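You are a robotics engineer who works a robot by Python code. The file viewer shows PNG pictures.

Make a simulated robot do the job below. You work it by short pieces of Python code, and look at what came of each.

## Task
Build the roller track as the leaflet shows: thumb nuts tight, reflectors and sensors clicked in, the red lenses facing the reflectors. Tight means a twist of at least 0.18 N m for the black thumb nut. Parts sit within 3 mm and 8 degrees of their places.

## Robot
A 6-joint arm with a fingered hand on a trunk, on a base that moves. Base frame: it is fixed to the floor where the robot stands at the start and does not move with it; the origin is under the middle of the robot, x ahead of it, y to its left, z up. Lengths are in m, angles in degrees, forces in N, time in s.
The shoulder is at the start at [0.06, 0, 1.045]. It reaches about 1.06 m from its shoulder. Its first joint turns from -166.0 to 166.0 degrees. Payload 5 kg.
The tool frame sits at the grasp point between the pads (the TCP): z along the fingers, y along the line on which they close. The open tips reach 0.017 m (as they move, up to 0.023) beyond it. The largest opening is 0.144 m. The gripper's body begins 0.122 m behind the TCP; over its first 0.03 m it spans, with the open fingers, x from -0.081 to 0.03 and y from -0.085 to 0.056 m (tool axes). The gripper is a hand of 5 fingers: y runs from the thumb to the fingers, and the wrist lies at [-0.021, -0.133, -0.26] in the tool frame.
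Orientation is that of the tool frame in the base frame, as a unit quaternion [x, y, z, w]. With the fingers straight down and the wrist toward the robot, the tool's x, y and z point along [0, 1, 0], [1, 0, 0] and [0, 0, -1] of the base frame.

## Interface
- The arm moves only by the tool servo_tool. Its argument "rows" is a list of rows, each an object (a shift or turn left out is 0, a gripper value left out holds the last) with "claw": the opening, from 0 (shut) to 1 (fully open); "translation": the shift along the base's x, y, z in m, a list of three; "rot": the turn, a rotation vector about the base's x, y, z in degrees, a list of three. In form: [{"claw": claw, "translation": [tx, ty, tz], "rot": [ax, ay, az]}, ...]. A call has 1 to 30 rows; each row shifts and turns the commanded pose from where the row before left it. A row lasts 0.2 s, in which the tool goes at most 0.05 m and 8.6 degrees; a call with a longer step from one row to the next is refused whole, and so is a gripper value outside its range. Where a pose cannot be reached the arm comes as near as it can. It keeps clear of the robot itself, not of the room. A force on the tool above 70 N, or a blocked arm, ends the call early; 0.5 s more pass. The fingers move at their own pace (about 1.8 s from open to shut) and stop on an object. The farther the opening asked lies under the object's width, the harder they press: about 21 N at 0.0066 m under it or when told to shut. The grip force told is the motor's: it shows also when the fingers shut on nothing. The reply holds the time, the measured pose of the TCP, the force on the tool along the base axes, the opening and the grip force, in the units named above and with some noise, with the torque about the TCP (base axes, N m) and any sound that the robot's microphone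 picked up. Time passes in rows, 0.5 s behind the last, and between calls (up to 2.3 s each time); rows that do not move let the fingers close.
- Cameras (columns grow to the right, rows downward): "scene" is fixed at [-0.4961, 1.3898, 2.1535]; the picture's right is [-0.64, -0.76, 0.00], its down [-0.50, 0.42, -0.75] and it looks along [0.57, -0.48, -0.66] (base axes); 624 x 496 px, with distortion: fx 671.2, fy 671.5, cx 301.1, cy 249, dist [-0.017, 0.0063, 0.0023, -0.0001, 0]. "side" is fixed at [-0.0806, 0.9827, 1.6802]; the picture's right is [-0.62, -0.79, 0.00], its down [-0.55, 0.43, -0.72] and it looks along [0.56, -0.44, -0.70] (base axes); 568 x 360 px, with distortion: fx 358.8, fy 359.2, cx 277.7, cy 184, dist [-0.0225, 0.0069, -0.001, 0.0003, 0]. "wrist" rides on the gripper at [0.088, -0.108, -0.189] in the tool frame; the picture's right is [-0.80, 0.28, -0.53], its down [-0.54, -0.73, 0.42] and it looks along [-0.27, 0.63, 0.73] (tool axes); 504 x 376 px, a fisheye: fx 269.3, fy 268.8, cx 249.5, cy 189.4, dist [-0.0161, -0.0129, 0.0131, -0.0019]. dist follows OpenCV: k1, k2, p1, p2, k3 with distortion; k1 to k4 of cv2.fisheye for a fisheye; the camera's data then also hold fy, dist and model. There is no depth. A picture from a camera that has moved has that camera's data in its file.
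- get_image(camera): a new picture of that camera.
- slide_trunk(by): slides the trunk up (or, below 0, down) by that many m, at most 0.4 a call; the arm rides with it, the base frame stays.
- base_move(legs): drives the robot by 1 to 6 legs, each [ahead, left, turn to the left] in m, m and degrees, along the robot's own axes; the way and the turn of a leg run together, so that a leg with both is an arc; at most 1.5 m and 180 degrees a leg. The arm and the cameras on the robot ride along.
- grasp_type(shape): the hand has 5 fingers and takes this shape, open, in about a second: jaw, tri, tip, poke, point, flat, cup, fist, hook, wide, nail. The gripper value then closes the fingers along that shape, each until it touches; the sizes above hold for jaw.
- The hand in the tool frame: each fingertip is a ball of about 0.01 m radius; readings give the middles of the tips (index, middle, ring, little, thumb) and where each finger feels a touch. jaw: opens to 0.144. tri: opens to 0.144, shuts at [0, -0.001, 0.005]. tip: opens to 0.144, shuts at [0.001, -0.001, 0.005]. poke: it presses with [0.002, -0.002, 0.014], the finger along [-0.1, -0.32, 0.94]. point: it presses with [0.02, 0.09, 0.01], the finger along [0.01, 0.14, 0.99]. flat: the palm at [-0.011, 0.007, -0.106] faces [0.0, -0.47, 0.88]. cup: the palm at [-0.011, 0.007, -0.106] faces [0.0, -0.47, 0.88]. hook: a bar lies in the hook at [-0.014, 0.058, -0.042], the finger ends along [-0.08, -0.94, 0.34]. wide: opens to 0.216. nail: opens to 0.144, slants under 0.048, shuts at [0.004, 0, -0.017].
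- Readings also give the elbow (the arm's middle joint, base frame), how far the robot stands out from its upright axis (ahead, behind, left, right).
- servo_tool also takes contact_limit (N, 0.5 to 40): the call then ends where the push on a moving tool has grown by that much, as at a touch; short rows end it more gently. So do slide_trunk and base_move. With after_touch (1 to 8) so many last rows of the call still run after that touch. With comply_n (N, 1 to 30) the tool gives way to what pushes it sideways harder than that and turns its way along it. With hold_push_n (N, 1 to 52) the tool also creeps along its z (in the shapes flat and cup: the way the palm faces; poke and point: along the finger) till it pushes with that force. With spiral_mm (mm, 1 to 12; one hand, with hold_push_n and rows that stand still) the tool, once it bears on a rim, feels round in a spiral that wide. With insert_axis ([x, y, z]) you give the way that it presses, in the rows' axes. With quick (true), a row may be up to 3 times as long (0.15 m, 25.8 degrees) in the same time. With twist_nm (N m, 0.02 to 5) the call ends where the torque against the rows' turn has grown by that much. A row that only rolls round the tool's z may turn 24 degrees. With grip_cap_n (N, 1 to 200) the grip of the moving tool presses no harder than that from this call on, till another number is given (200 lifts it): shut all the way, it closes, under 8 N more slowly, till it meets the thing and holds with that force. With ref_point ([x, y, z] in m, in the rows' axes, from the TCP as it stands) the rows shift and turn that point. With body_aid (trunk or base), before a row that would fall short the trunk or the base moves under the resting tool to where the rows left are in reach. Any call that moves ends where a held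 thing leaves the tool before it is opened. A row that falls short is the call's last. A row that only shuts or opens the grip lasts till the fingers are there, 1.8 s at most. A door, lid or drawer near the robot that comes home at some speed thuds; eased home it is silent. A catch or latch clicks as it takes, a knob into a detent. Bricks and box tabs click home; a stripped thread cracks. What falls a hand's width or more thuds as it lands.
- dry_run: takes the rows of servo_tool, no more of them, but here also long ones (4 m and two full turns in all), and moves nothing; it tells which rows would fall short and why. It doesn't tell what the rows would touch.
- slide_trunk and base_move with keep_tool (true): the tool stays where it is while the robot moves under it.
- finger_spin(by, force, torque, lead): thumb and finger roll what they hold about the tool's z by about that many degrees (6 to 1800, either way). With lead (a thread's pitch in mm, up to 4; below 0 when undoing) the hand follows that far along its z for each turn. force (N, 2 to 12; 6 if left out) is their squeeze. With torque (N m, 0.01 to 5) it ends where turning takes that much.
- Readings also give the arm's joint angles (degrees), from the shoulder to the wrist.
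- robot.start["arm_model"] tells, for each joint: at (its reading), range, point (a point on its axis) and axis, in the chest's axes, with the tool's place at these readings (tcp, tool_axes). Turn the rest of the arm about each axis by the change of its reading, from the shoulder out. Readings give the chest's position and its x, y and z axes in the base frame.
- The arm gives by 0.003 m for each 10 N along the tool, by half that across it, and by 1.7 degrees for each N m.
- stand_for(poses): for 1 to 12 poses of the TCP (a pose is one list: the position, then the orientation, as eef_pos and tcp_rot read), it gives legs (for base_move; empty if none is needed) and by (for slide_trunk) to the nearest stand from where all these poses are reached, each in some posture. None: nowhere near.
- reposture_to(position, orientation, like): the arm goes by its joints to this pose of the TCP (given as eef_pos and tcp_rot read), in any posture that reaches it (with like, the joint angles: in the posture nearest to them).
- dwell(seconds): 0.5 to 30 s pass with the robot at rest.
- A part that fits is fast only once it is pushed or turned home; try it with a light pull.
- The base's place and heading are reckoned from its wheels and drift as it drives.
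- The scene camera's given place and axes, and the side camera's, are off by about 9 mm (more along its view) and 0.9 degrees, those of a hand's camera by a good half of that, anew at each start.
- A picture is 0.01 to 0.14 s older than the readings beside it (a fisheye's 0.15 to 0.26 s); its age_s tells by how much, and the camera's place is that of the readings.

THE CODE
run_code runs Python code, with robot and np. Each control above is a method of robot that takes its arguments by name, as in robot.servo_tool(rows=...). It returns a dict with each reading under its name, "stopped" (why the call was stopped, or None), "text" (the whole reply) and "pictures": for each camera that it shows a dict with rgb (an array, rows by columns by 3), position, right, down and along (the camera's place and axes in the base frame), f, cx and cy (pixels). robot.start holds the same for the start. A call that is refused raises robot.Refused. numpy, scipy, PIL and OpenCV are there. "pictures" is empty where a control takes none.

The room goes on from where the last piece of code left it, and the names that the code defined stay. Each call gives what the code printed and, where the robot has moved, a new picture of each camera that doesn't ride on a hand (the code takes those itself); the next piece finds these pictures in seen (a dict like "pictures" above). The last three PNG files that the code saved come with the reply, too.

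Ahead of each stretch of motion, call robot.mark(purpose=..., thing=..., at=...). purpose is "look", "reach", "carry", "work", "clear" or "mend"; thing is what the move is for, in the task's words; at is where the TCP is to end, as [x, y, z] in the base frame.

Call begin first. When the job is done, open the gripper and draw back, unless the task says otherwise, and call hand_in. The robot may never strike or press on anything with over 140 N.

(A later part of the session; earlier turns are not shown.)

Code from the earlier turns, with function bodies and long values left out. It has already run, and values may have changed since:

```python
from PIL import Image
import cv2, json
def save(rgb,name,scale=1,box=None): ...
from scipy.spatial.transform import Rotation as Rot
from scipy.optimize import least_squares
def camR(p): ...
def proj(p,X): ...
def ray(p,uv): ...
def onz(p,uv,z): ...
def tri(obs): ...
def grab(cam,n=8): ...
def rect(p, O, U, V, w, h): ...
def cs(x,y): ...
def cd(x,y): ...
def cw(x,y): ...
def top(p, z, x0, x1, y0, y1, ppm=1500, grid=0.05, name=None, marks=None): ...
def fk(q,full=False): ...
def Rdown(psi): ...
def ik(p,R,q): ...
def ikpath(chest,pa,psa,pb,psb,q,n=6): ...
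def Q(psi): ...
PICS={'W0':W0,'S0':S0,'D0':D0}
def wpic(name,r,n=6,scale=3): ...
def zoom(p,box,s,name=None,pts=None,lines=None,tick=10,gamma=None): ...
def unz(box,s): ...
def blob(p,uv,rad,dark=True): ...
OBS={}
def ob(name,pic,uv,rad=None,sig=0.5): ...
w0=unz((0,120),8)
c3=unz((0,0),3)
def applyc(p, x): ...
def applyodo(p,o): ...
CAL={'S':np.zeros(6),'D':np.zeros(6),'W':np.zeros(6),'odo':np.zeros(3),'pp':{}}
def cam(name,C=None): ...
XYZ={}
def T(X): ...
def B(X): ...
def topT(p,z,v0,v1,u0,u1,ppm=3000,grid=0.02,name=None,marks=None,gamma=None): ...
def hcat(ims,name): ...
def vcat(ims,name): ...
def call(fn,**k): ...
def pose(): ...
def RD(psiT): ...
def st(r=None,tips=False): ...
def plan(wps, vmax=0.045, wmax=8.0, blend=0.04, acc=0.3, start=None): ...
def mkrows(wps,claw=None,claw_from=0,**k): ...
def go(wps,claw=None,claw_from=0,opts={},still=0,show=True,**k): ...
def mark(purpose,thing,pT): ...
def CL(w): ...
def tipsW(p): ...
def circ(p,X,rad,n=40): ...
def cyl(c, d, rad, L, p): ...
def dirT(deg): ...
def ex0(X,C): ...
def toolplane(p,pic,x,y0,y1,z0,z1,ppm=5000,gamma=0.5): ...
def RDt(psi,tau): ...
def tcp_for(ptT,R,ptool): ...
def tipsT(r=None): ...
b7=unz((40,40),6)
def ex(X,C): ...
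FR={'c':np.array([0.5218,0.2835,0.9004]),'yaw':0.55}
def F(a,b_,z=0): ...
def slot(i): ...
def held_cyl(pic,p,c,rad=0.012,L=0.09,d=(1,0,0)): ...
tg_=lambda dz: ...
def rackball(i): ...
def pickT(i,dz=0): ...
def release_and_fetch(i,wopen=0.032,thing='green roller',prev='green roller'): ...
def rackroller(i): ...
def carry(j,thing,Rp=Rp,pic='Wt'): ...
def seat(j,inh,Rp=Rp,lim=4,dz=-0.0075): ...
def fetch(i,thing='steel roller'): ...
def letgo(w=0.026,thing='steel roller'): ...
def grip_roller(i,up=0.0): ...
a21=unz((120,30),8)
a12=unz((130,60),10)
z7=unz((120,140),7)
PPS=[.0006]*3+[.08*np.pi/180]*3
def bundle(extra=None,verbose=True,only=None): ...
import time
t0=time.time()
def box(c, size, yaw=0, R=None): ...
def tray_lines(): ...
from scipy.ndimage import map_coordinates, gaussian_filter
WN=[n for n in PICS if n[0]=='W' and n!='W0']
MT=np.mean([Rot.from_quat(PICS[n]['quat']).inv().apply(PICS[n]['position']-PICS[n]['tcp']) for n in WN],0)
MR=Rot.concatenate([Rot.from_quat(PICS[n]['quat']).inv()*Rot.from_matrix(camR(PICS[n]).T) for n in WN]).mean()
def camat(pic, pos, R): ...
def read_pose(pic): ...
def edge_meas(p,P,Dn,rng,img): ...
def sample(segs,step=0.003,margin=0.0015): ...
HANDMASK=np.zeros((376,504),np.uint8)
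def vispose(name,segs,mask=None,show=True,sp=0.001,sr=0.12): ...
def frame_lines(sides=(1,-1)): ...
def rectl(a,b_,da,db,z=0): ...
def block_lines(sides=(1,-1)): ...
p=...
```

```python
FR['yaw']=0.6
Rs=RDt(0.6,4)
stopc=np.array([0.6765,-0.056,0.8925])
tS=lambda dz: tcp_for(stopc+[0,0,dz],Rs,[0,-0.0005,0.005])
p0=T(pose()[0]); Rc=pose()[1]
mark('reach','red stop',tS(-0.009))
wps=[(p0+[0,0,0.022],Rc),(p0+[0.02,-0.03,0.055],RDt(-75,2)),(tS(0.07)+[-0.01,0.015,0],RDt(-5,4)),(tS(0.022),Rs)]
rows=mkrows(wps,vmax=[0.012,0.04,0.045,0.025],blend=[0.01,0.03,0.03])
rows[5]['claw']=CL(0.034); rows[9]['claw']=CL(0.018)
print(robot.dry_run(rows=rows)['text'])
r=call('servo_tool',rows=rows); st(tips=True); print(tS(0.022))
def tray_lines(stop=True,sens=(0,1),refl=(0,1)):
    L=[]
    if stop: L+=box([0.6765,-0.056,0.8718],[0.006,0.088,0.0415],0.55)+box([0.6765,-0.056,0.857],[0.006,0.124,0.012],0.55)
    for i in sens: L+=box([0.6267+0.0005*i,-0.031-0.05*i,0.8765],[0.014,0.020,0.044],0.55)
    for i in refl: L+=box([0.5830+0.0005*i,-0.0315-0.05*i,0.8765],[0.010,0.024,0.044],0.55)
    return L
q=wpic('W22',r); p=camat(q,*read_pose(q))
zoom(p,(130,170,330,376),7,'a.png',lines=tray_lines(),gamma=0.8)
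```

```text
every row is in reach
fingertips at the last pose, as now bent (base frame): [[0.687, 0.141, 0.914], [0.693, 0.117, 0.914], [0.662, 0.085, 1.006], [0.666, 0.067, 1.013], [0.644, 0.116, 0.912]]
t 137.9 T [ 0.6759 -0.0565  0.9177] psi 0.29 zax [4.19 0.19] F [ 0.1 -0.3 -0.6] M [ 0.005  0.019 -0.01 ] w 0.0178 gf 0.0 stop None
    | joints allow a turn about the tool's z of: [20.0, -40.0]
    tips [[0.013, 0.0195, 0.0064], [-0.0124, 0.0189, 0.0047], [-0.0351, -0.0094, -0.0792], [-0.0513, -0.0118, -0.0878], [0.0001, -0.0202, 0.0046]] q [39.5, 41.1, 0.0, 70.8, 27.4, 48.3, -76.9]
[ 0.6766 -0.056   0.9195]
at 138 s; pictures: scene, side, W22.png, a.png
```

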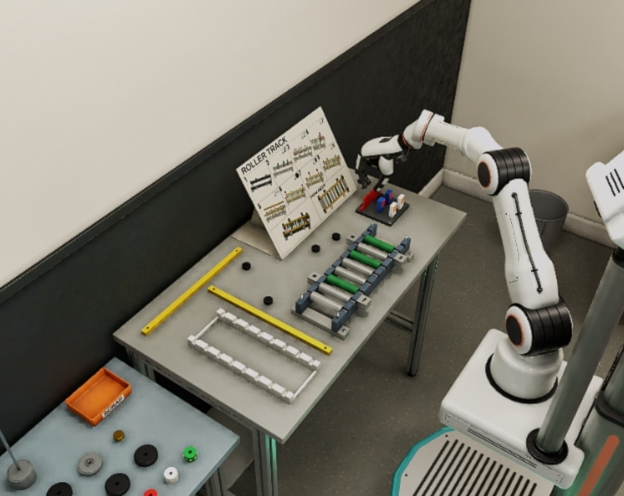

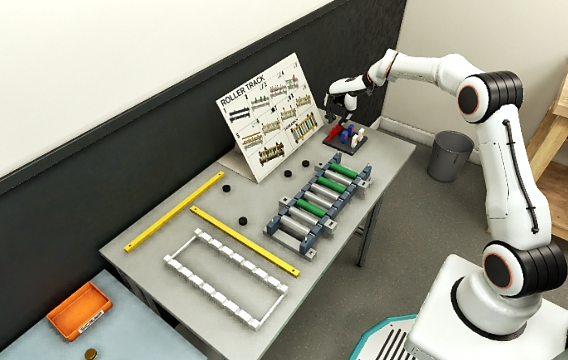

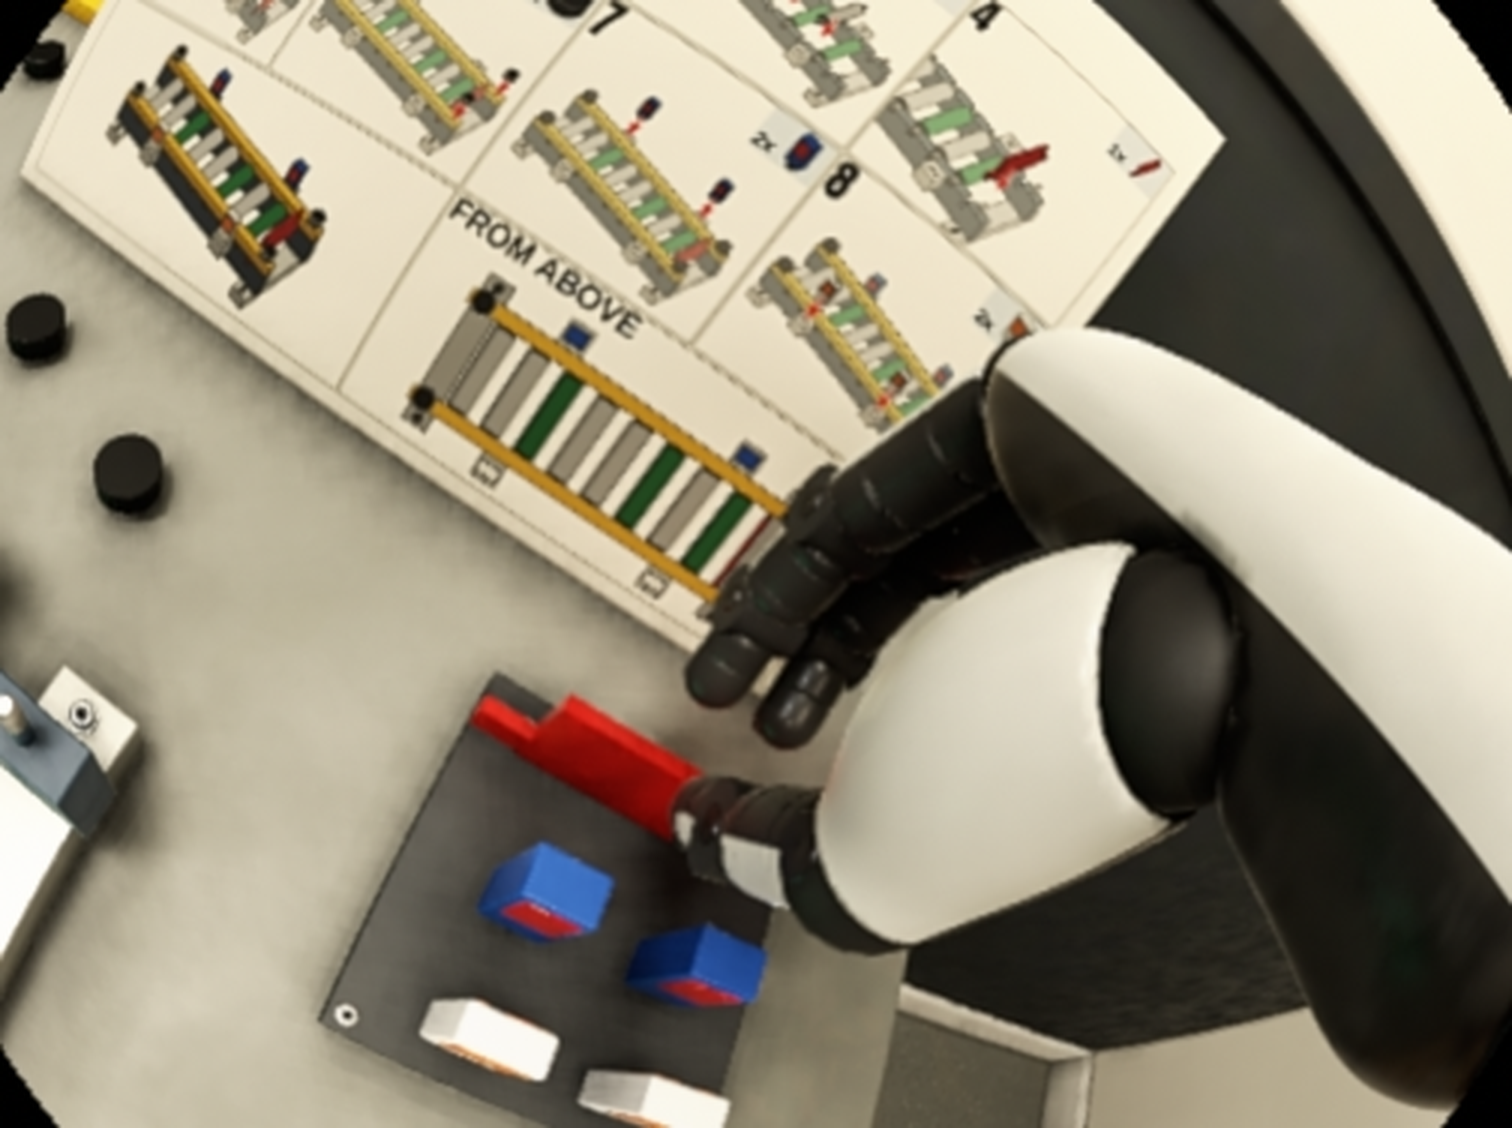

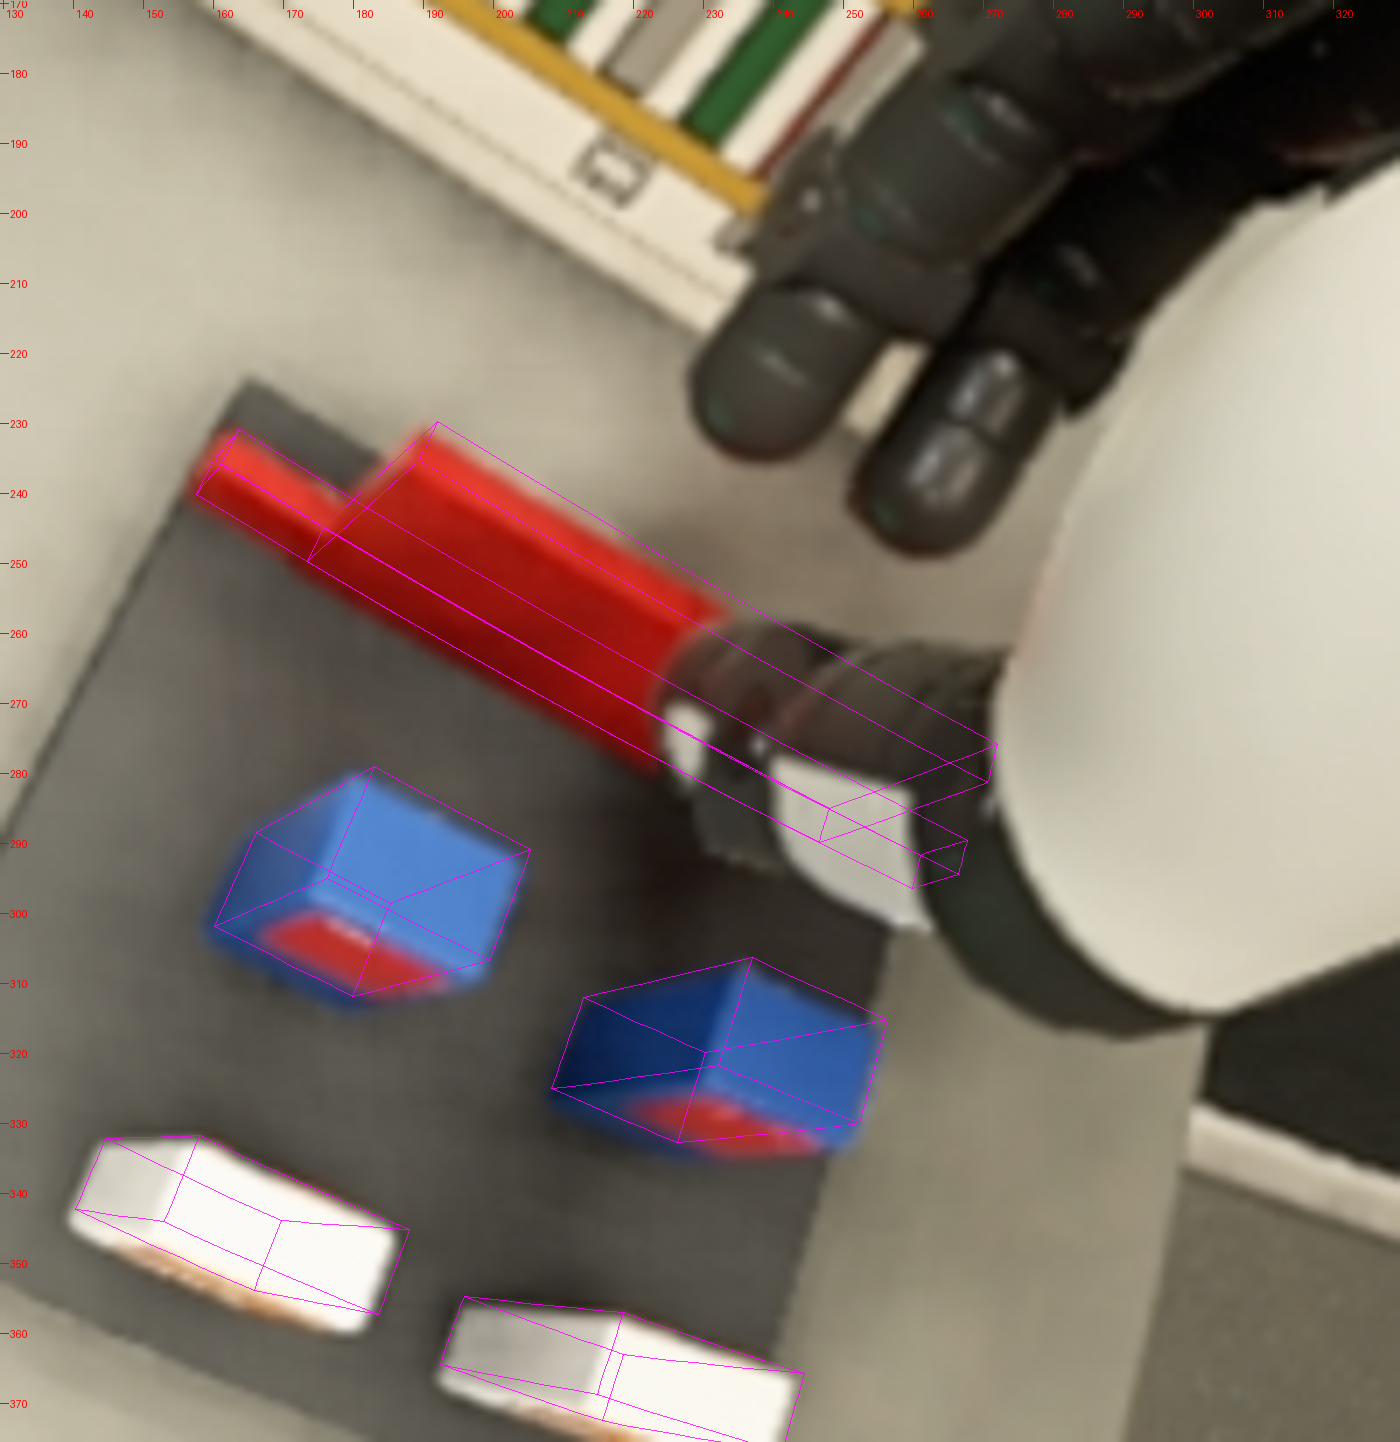

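```python
TL,TR,BL,BR=[XYZ[k] for k in ['lTL','lTR','lBL','lBR']]
Image.fromarray(rect(p,TL+(TR-TL)*0.25+(BL-TL)*0.08,(TR-TL)*0.75,(BL-TL)*0.92,1500,1340)).save('b.png')
def top_edges(c,size,yaw=0.55):
    a_,b_=size[0]/2*dirT(yaw),size[1]/2*dirT(yaw+90); c=np.array(c)
    return B([c-a_-b_,c+a_-b_,c+a_+b_,c-a_+b_,c-a_-b_])
segs=[top_edges([0.6765,-0.056,0.8925],[0.006,0.088])]+[top_edges([0.6267+0.0005*i,-0.031-0.05*i,0.8985],[0.014,0.020]) for i in (0,1)]+[top_edges([0.583,-0.0315,0.8985],[0.010,0.024])]
p,pos,R=vispose('W22',segs,sp=0.0015)
r=go([(tS(0.004),Rs),(tS(-0.009),Rs)],vmax=[0.008,0.005],acc=0.6,blend=0.002,start=(pos,R),opts=dict(contact_limit=5)); print(tipsT()[[0,1,4]])
if not r['stopped']:
    r=call('servo_tool',rows=[{'claw':0.0}],grip_cap_n=10); st(); print(r['fingertips'])
q=wpic('W23',r); p=camat(q,*read_pose(q))
zoom(p,(150,150,350,350),7,'W23.png',lines=tray_lines(),gamma=0.8)
```

```text
W22 n 63 med 0.31 shift mm [ 0.82 -0.55  1.79] deg [ 0.01 -0.01  0.01] TCP [ 0.6766 -0.0561  0.9195]
t 140.3 T [ 0.6767 -0.054   0.887 ] psi 0.78 zax [3.85 0.09] F [ 0.3 -0.4  0.1] M [-0.01   0.003  0.   ] w 0.0178 gf 0.0 stop None
    | joints allow a turn about the tool's z of: [20.0, -40.0]
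[[ 0.6964 -0.0407  0.8819]
 [ 0.696  -0.0661  0.8836]
 [ 0.6568 -0.0541  0.8811]]
t 141.4 T [ 0.6771 -0.054   0.8867] psi 0.62 zax [3.85 0.09] F [-0.9 -0.4  1.1] M [0.024 0.014 0.   ] w 0.0004 gf 9.5 stop None
    | mean force: [0.46, -0.06, 0.48]
    | touch: [[0.0132, 0.0009, 0.0063], [-0.0113, 0.0022, 0.005], -, -, [0.0002, -0.0058, 0.0049]]
    | joints allow a turn about the tool's z of: [20.0, -40.0]
[[0.0129, 0.0088, 0.0064], [-0.0117, 0.0104, 0.0056], [-0.0348, -0.0104, -0.0806], [-0.0513, -0.0105, -0.0895], [0.0003, -0.0138, 0.0041]]
at 141 s; pictures: scene, side, b.png, W23.png
```

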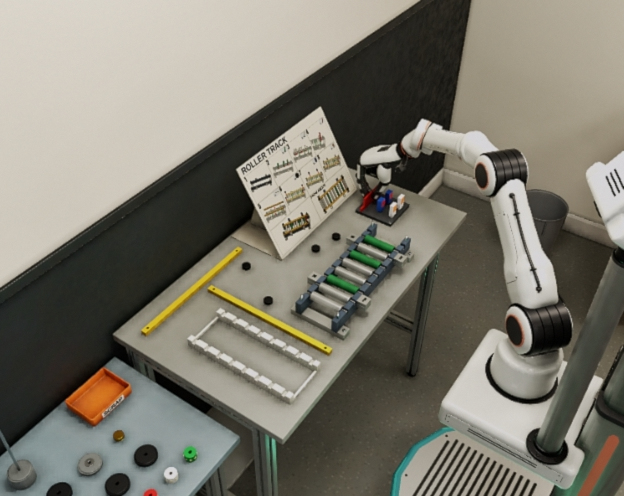

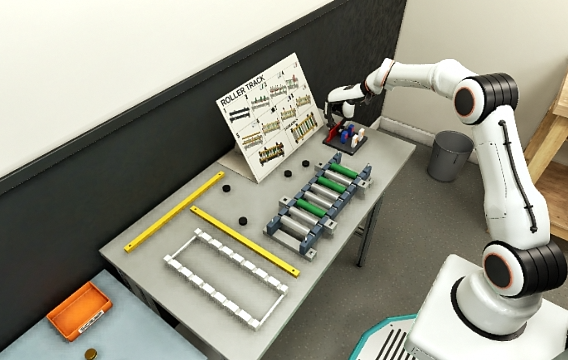

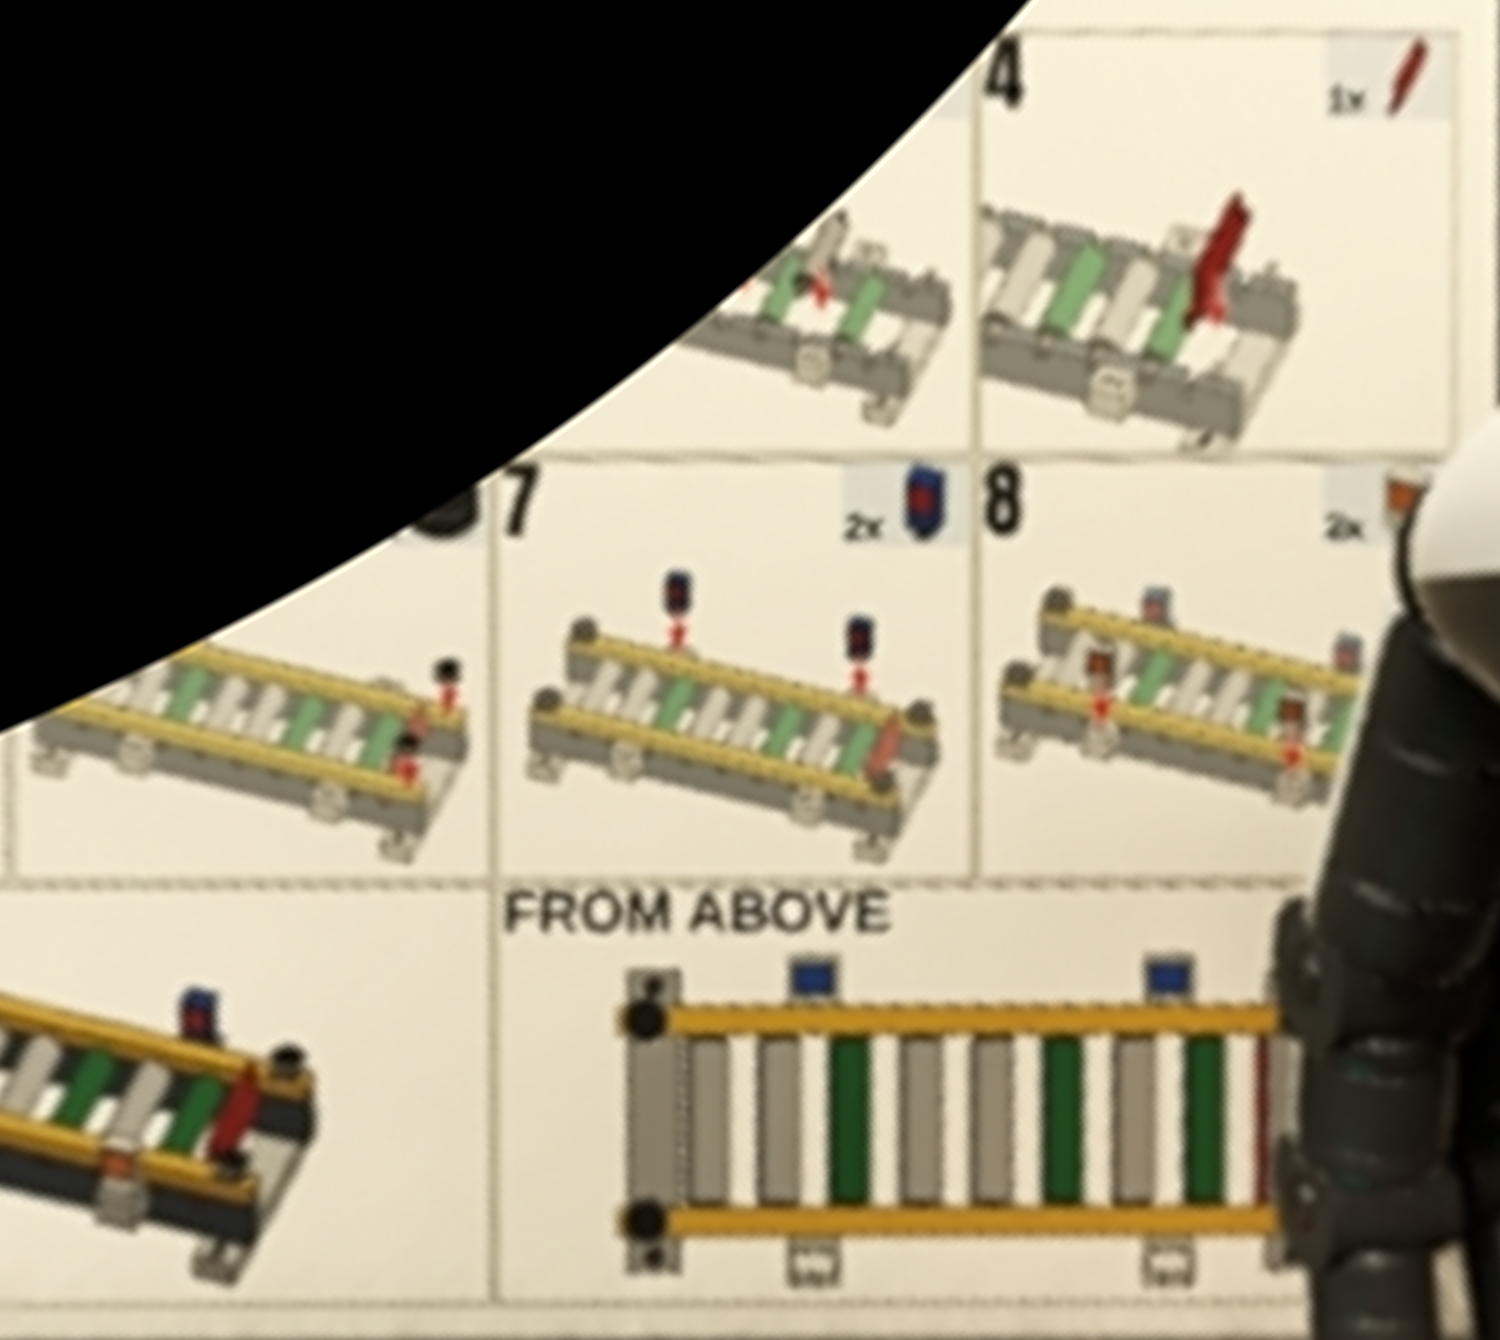

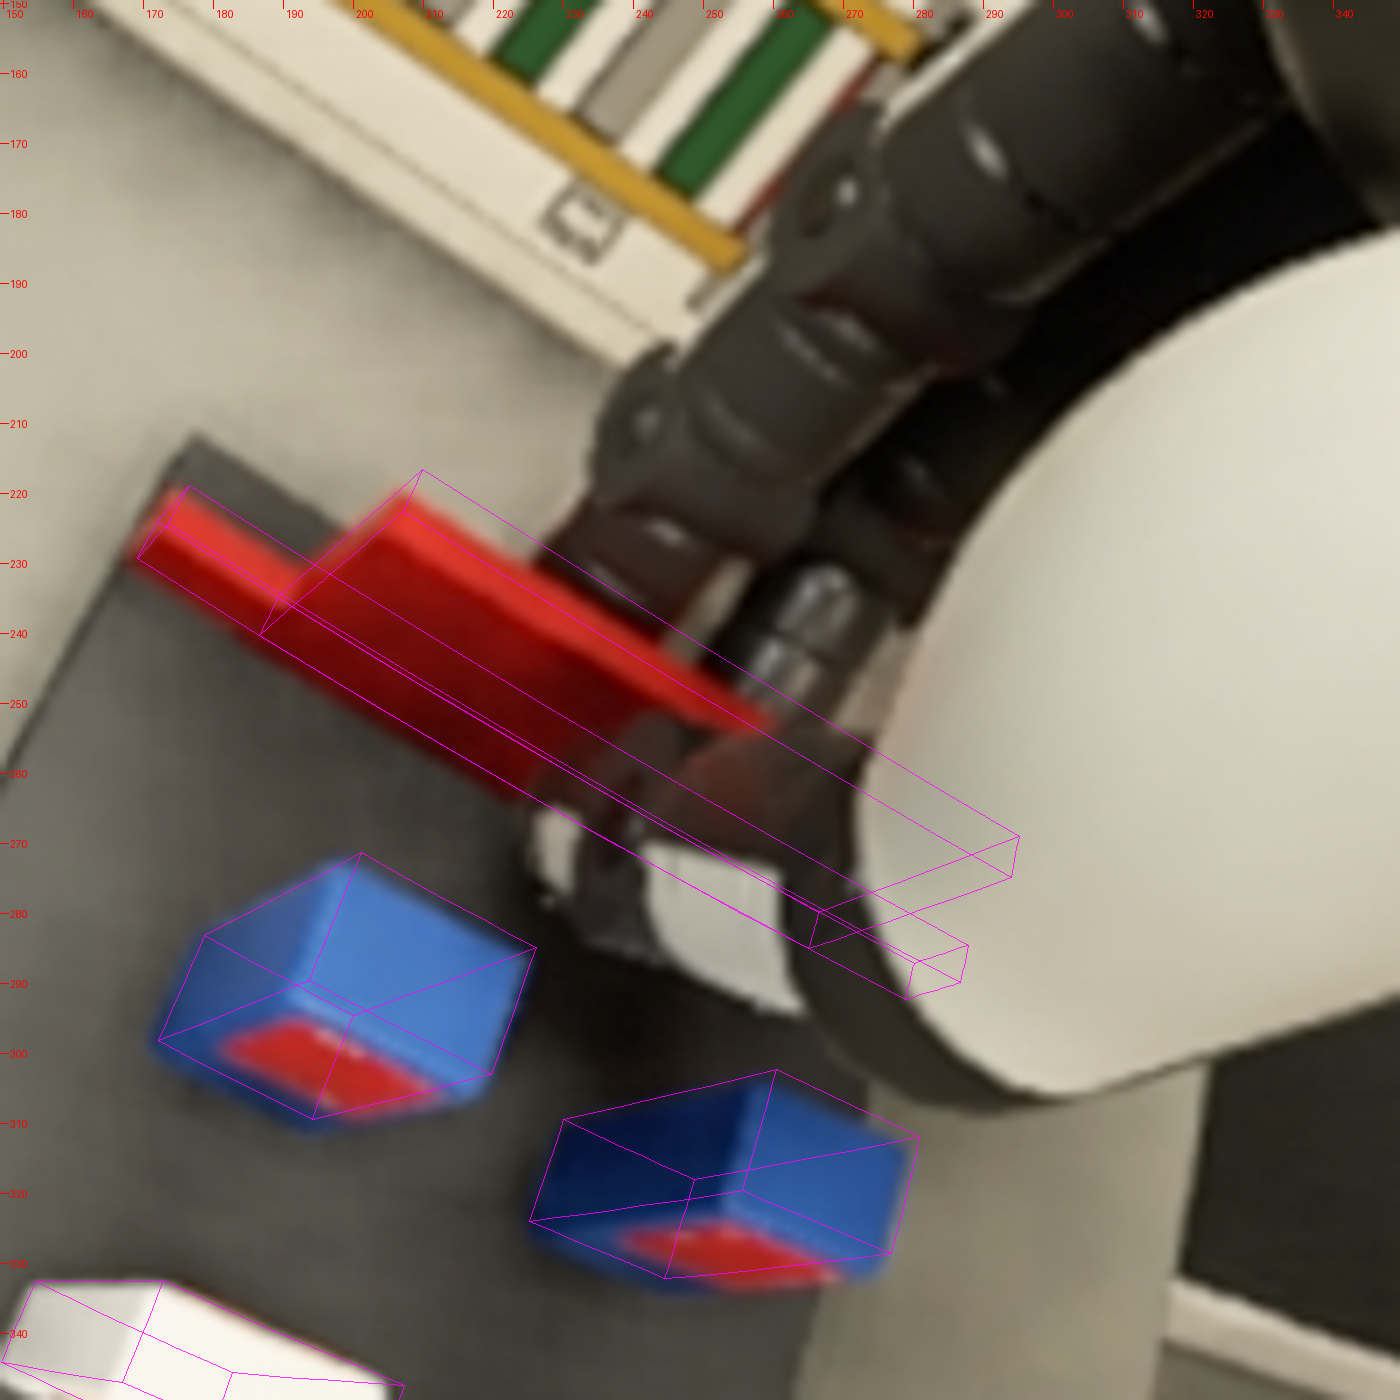

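```python
p0=T(pose()[0]); Rc=pose()[1]
Rsp=RDt(-89.4,4)
inS=np.array([-0.002,-0.002,0.005])     # point of the plate's middle at pinch height
slotS=F(0,-0.1625)
tP=lambda dz: tcp_for(slotS+[0,0,dz],Rsp,inS)   # dz: pinch height over the frame's top
mark('carry','red stop',tP(0.02))
r=go([(p0+[0,0,0.02],Rc)],vmax=0.005,acc=0.6,opts=dict(contact_limit=8)); print(r['fingertips'])
if not r['stopped'] and r['grasp_force']>5:
    q=wpic('W24',r)
    wps=[(p0+[0,0,0.095],Rc),(tP(0.085)+[0.01,-0.015,0],RDt(-80,4)),(tP(0.058),Rsp)]
    r=go(wps,vmax=[0.03,0.04,0.02],blend=[0.025,0.02]); print(r['fingertips'],tP(0.058))
    q=wpic('W25',r); p,pos,R=vispose('W25',frame_lines((1,))+block_lines((1,)))
    zoom(p,(120,150,300,340),8,'a.png',lines=frame_lines()+block_lines(),gamma=0.8)
```

```text
t 142.8 T [ 0.6754 -0.0549  0.9062] psi 0.62 zax [3.85 0.09] F [-0.1 -0.3 -0.2] M [0.003 0.01  0.02 ] w 0.0004 gf 9.9 stop None
    | touch: [[0.0132, 0.0012, 0.0056], [-0.0127, 0.0015, 0.0038], -, -, [0.0, -0.0042, 0.0045]]
    | joints allow a turn about the tool's z of: [20.0, -40.0]
[[0.0129, 0.0088, 0.0064], [-0.012, 0.0104, 0.0046], [-0.0343, -0.0072, -0.0928], [-0.0517, -0.0082, -0.1002], [0.0001, -0.0128, 0.0045]]
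t 147.2 T [0.528  0.1217 0.9631] psi -89.12 zax [-0.24 -3.78] F [-0.5  0.6 -0.7] M [-0.003 -0.01  -0.02 ] w 0.0005 gf 9.6 stop None
    | touch: [[0.0124, 0.002, 0.0059], [-0.0122, 0.002, 0.005], -, -, [0.0014, -0.0044, 0.0056]]
    | joints allow a turn about the tool's z of: [150.0, -50.0]
[[0.0124, 0.0082, 0.0064], [-0.012, 0.0104, 0.0046], [-0.0367, -0.0069, -0.0928], [-0.0531, -0.008, -0.1003], [0.0001, -0.0121, 0.004]] [0.5263 0.1193 0.9624]
W25 n 169 med 0.22 shift mm [-0.08  0.3   0.04] deg [ 0.01  0.01 -0.1 ] TCP [0.5278 0.1211 0.9632]
at 147 s; pictures: scene, side, W24.png, W25.png, a.png
```

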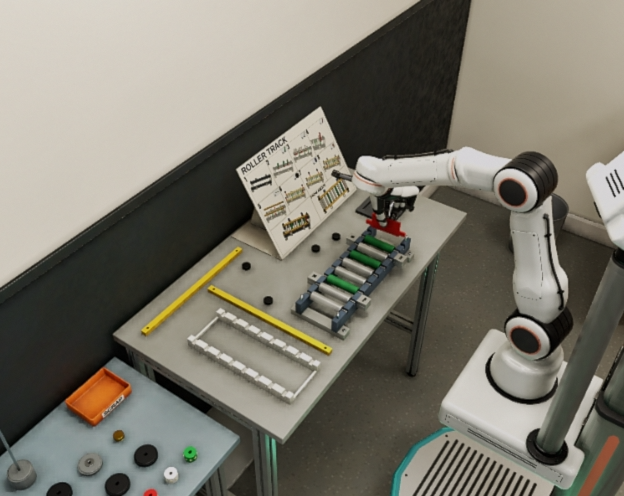

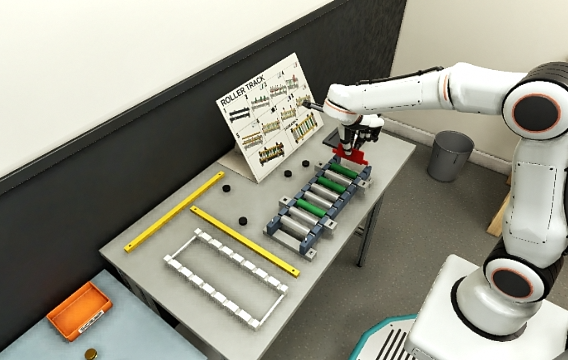

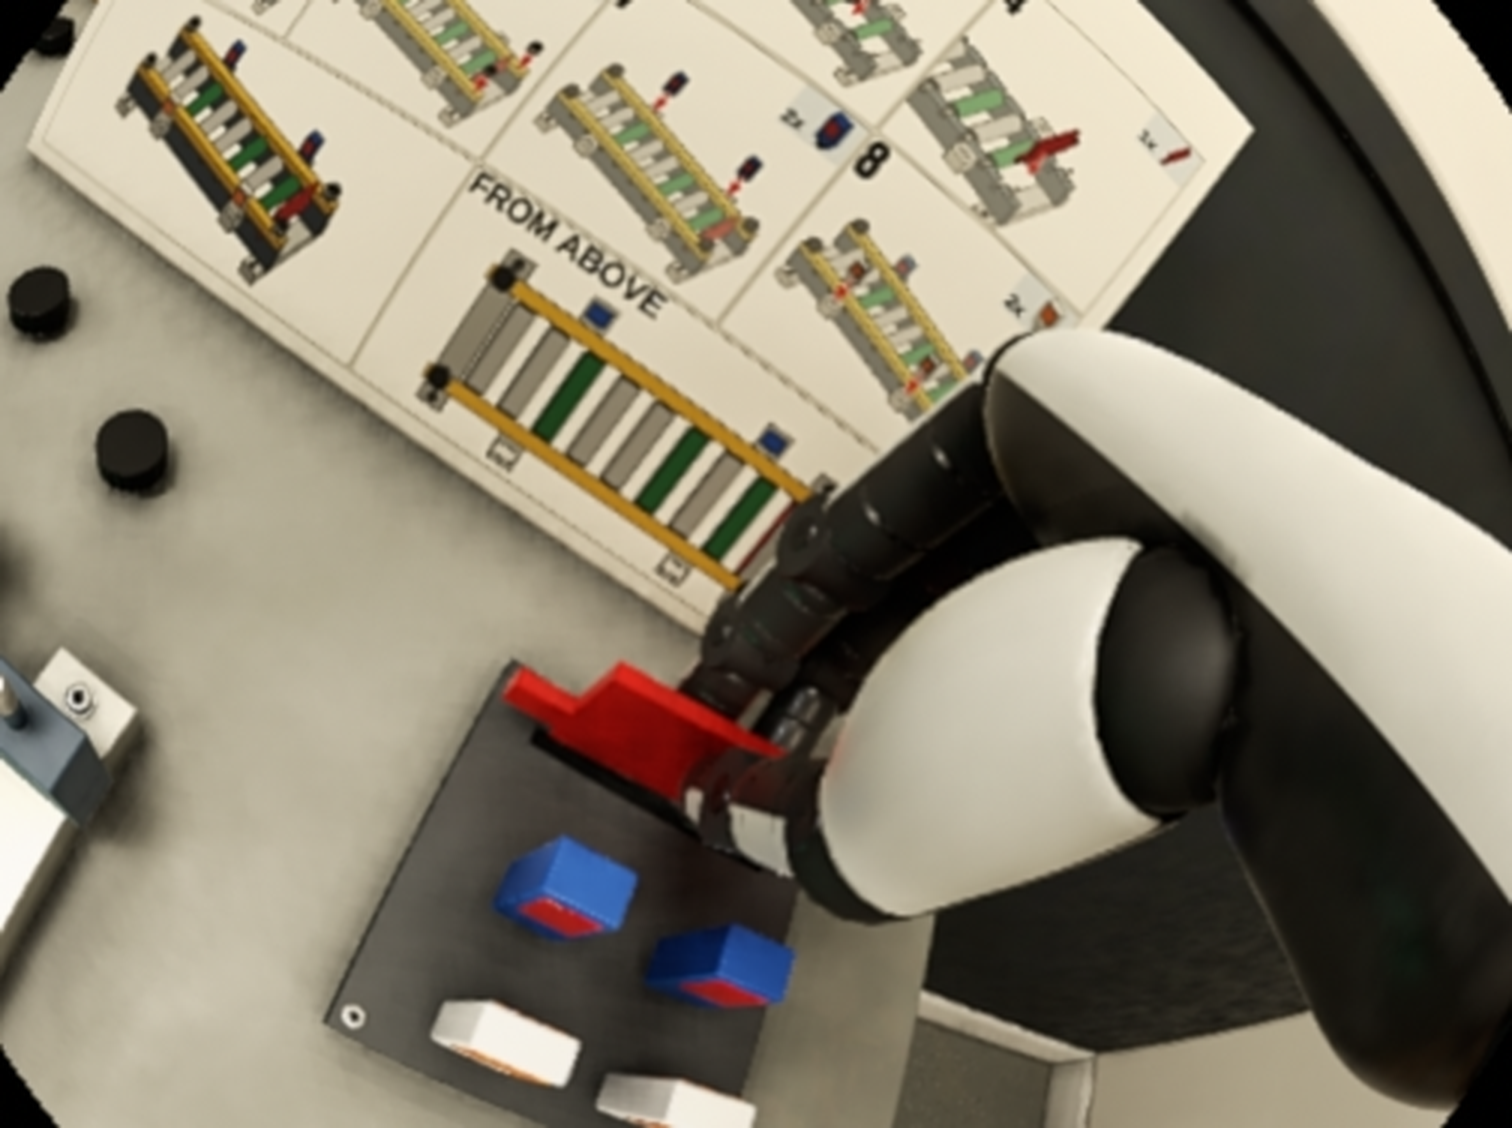

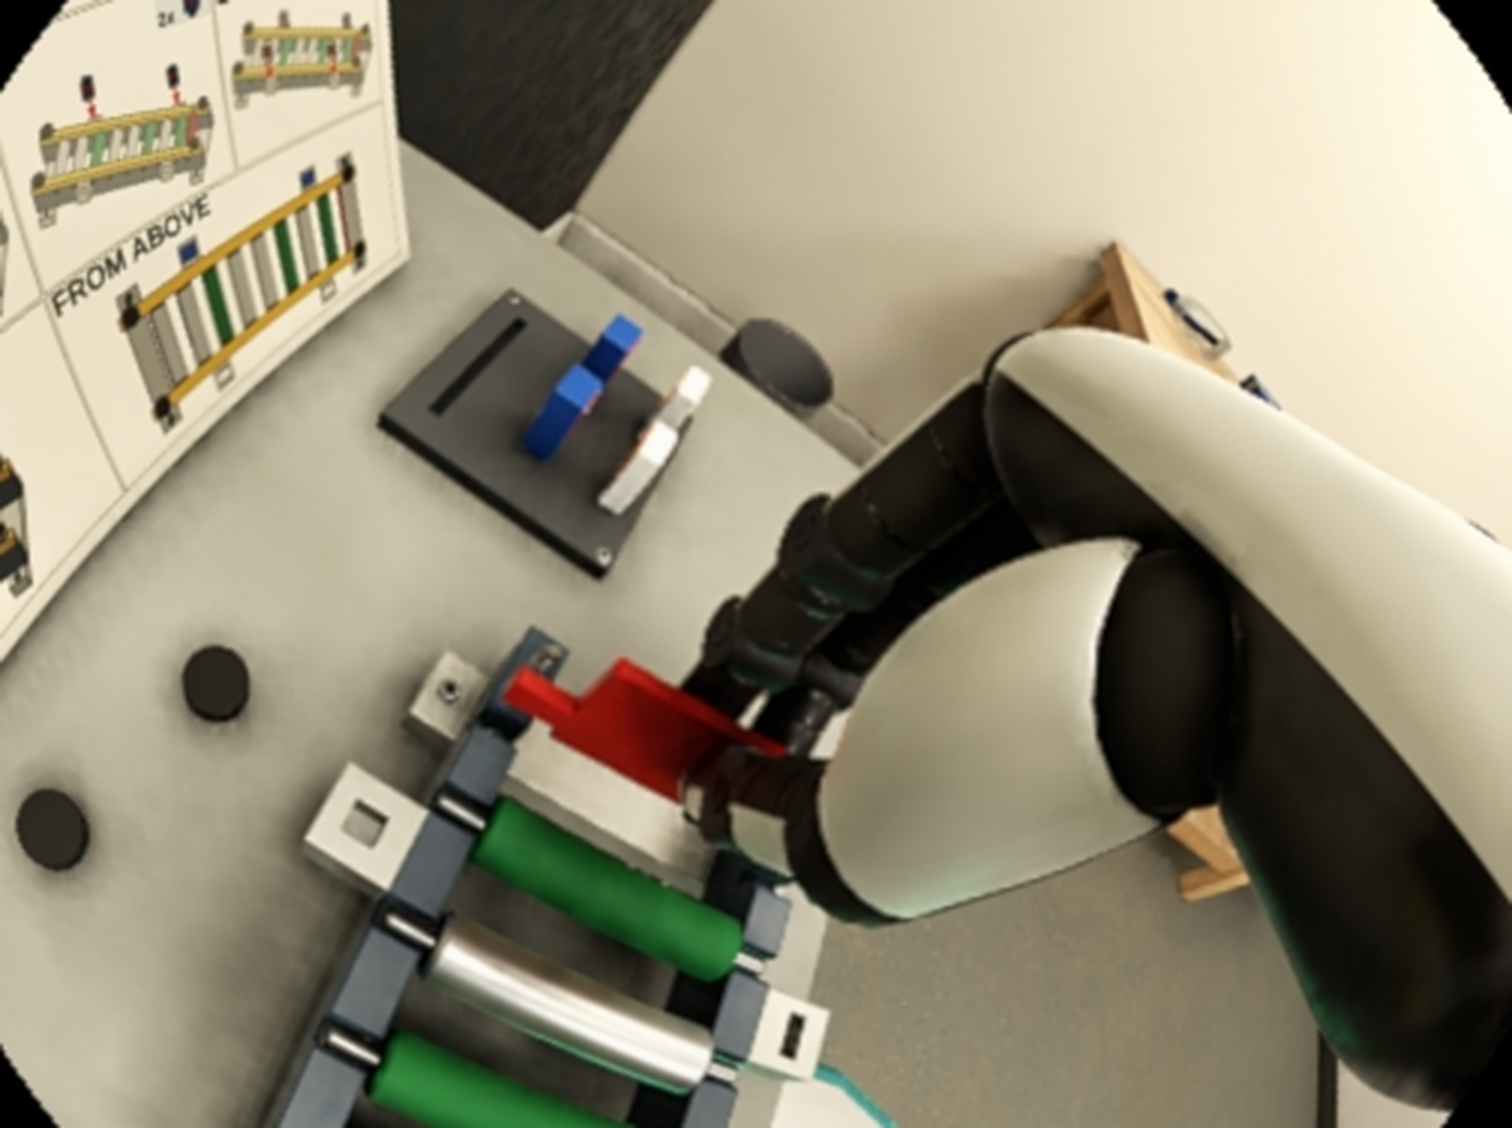

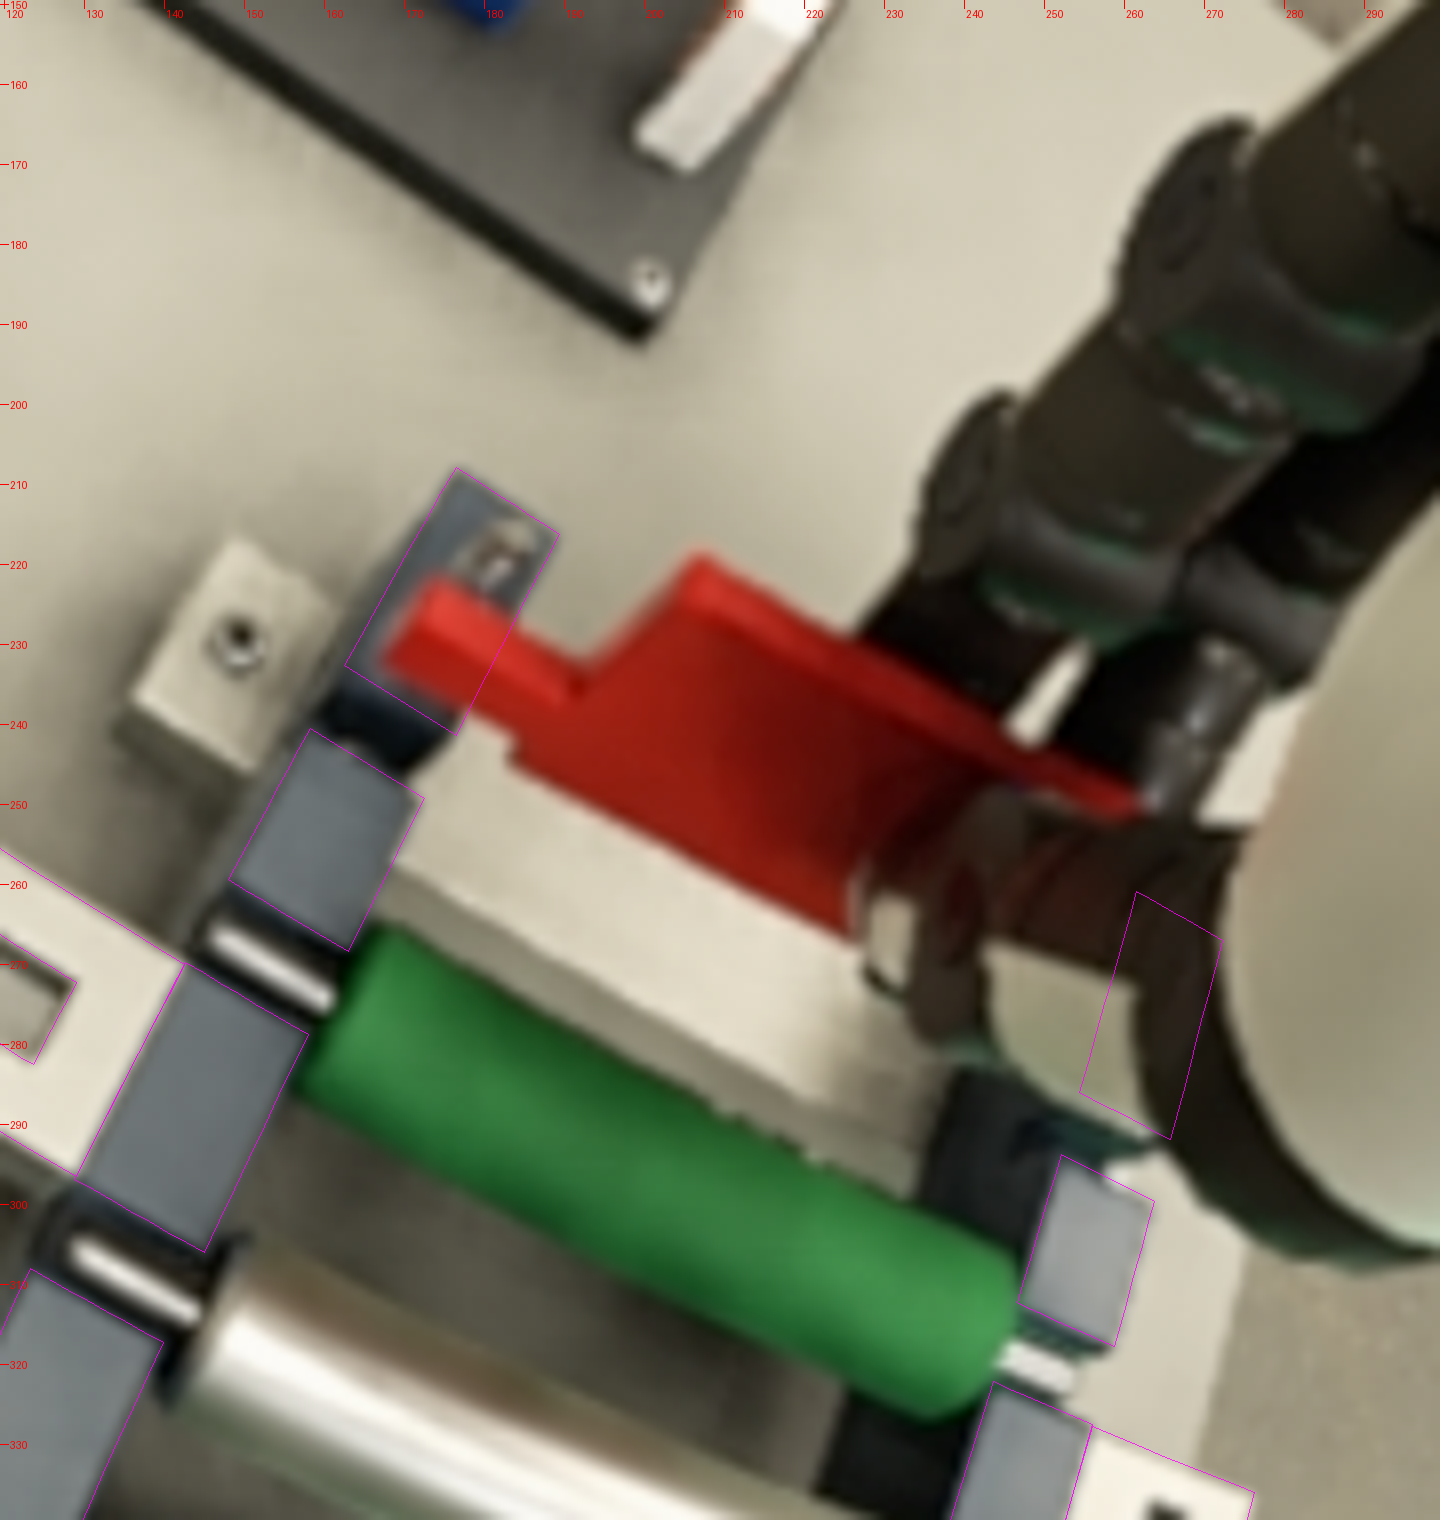

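```python
PICS['S25']=grab('scene');PICS['D25']=grab('side')
a22=unz((130,170),7); a25=unz((120,150),8)
def stop_pts(d):
    Lb,Le,t,h1,h2,h3=d   # local: x along (left end +), y thickness (near face -), z down from the top
    return dict(tn=[Lb/2,-t/2,0],tf=[Lb/2,t/2,0],en=[Le/2,-t/2,h1],ef=[Le/2,t/2,h1],eb=[Le/2,-t/2,h1+h2],inn=[Lb/2,-t/2,h1],ib=[Lb/2,-t/2,h1+h2],bb=[Lb/2,-t/2,h1+h2+h3],
                rn=[-Lb/2,-t/2,0],rf=[-Lb/2,t/2,0],tm=[Lb/2,0,0],rm=[-Lb/2,0,0],em=[Le/2,0,h1],rem=[-Le/2,0,h1])
o22=dict(tn=a22(405,467),tf=a22(425,432),en=a22(202,462),ef=a22(226,431),eb=a22(184,490),inn=a22(320,528))
o25=dict(tn=a25(682,590),tf=a25(697,548),en=a25(414,612),ef=a25(436,573),eb=a25(378,667),inn=a25(567,711),ib=a25(522,737),bb=a25(505,762))
o21=dict(tn=a21(602,273),tf=a21(574,255),rm=a21(780,120),em=a21(468,420),eb=a21(456,482))
o0=dict(tm=w0(803,385),rm=w0(1120,503),em=w0(730,420),rem=w0(1168,580))
c22=camat(PICS['W22'],*PICS['W22']['vis']); p25,R25=PICS['W25']['vis']; c25=camat(PICS['W25'],p25,R25)
def lineres(p,A,Bq,uv):
    L=proj(p,np.linspace(A,Bq,40)); k=np.argmin(np.linalg.norm(L-uv,axis=1)); k=min(k,38); t=L[k+1]-L[k]; t/=np.linalg.norm(t); return np.cross(np.r_[t,0],np.r_[uv-L[k],0])[2]
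def f(x):
    d=x[:6]; Pn=stop_pts(d); R0=RD(0.55+x[9])*Rot.from_euler('x',x[16],degrees=True); c0=B(x[6:9]); Rh=Rot.from_rotvec(np.radians(x[13:16])); ch=x[10:13]; out=[]
    for cm,o,sg in ((c22,o22,.4),(cam('W21'),o21,.6),(cam('W0'),o0,.6)):
        for k,uv in o.items(): out+=list((proj(cm,c0+R0.apply(Pn[k]))[0]-uv)/sg)
    W=lambda q: p25+R25.apply(ch+Rh.apply(q))
    for k,uv in o25.items(): out+=list((proj(c25,W(Pn[k]))[0]-uv)/.4)
    bb=np.array(Pn['bb']); out.append(lineres(c25,W(bb),W(bb*[-1,1,1]),a25(850,945))/.3); out.append(lineres(c25,W(Pn['tf']),W(Pn['rf']),a25(1145,797))/.3);out.append(lineres(c25,W(Pn['tn']),W(Pn['rn']),a25(1000,775))/.5)
    for tp in ([0.0124,-0.0012,0.0055],[-0.0122,-0.0012,0.0055]): out.append(Rh.inv().apply(tp-ch)[1]/0.0004)
    out+=[(d[2]-0.006)/0.0003,x[9]/1.0,x[16]/1.0]
    return np.array(out)
res=least_squares(f,[.088,.124,.006,.03,.012,.006,0.6765,-0.056,0.8925,0,-0.002,-0.002,-0.003,0,0,0,0],x_scale=[1e-3]*9+[1,1e-3,1e-3,1e-3,1,1,1,1])
xs=res.x; sd=np.sqrt(np.diag(np.linalg.inv(res.jac.T@res.jac))); print(xs,'\n',sd,res.cost)
SD=xs[:6]; Rh=Rot.from_rotvec(np.radians(xs[13:16])); ch=xs[10:13]
def stop_lines(W):
    Lb,Le,t,h1,h2,h3=SD; o=[(Lb/2,0),(Lb/2,h1),(Le/2,h1),(Le/2,h1+h2),(Lb/2,h1+h2),(Lb/2,h1+h2+h3)]; o=o+[(-a_,b_) for a_,b_ in o[::-1]]+[o[0]]
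    return [np.array([W([a_,s*t/2,b_]) for a_,b_ in o[i:i+2]]) for s in (1,-1) for i in range(len(o)-1)]
L=stop_lines(lambda q: p25+R25.apply(ch+Rh.apply(q)))
zoom(c25,(150,200,280,290),10,'a.png',lines=L,gamma=0.8)
hcat([zoom(cam('S25'),(355,200,420,260),12,lines=L),zoom(cam('D25'),(320,125,385,185),12,lines=L)],'b.png')
```

```text
[ 0.0877  0.1242  0.0057  0.0288  0.0122  0.0059  0.6763 -0.0551  0.8931  0.4015 -0.0006 -0.     -0.0068  5.2477 -1.4399 -1.7104 -1.19  ] 
 [0.0008 0.0009 0.0002 0.0006 0.0006 0.0008 0.0004 0.0004 0.0005 0.3738 0.0005 0.0003 0.0006 0.8542 0.4448 0.3686 0.6154] 27.33006509983255
at 147 s; pictures: a.png, b.png
```

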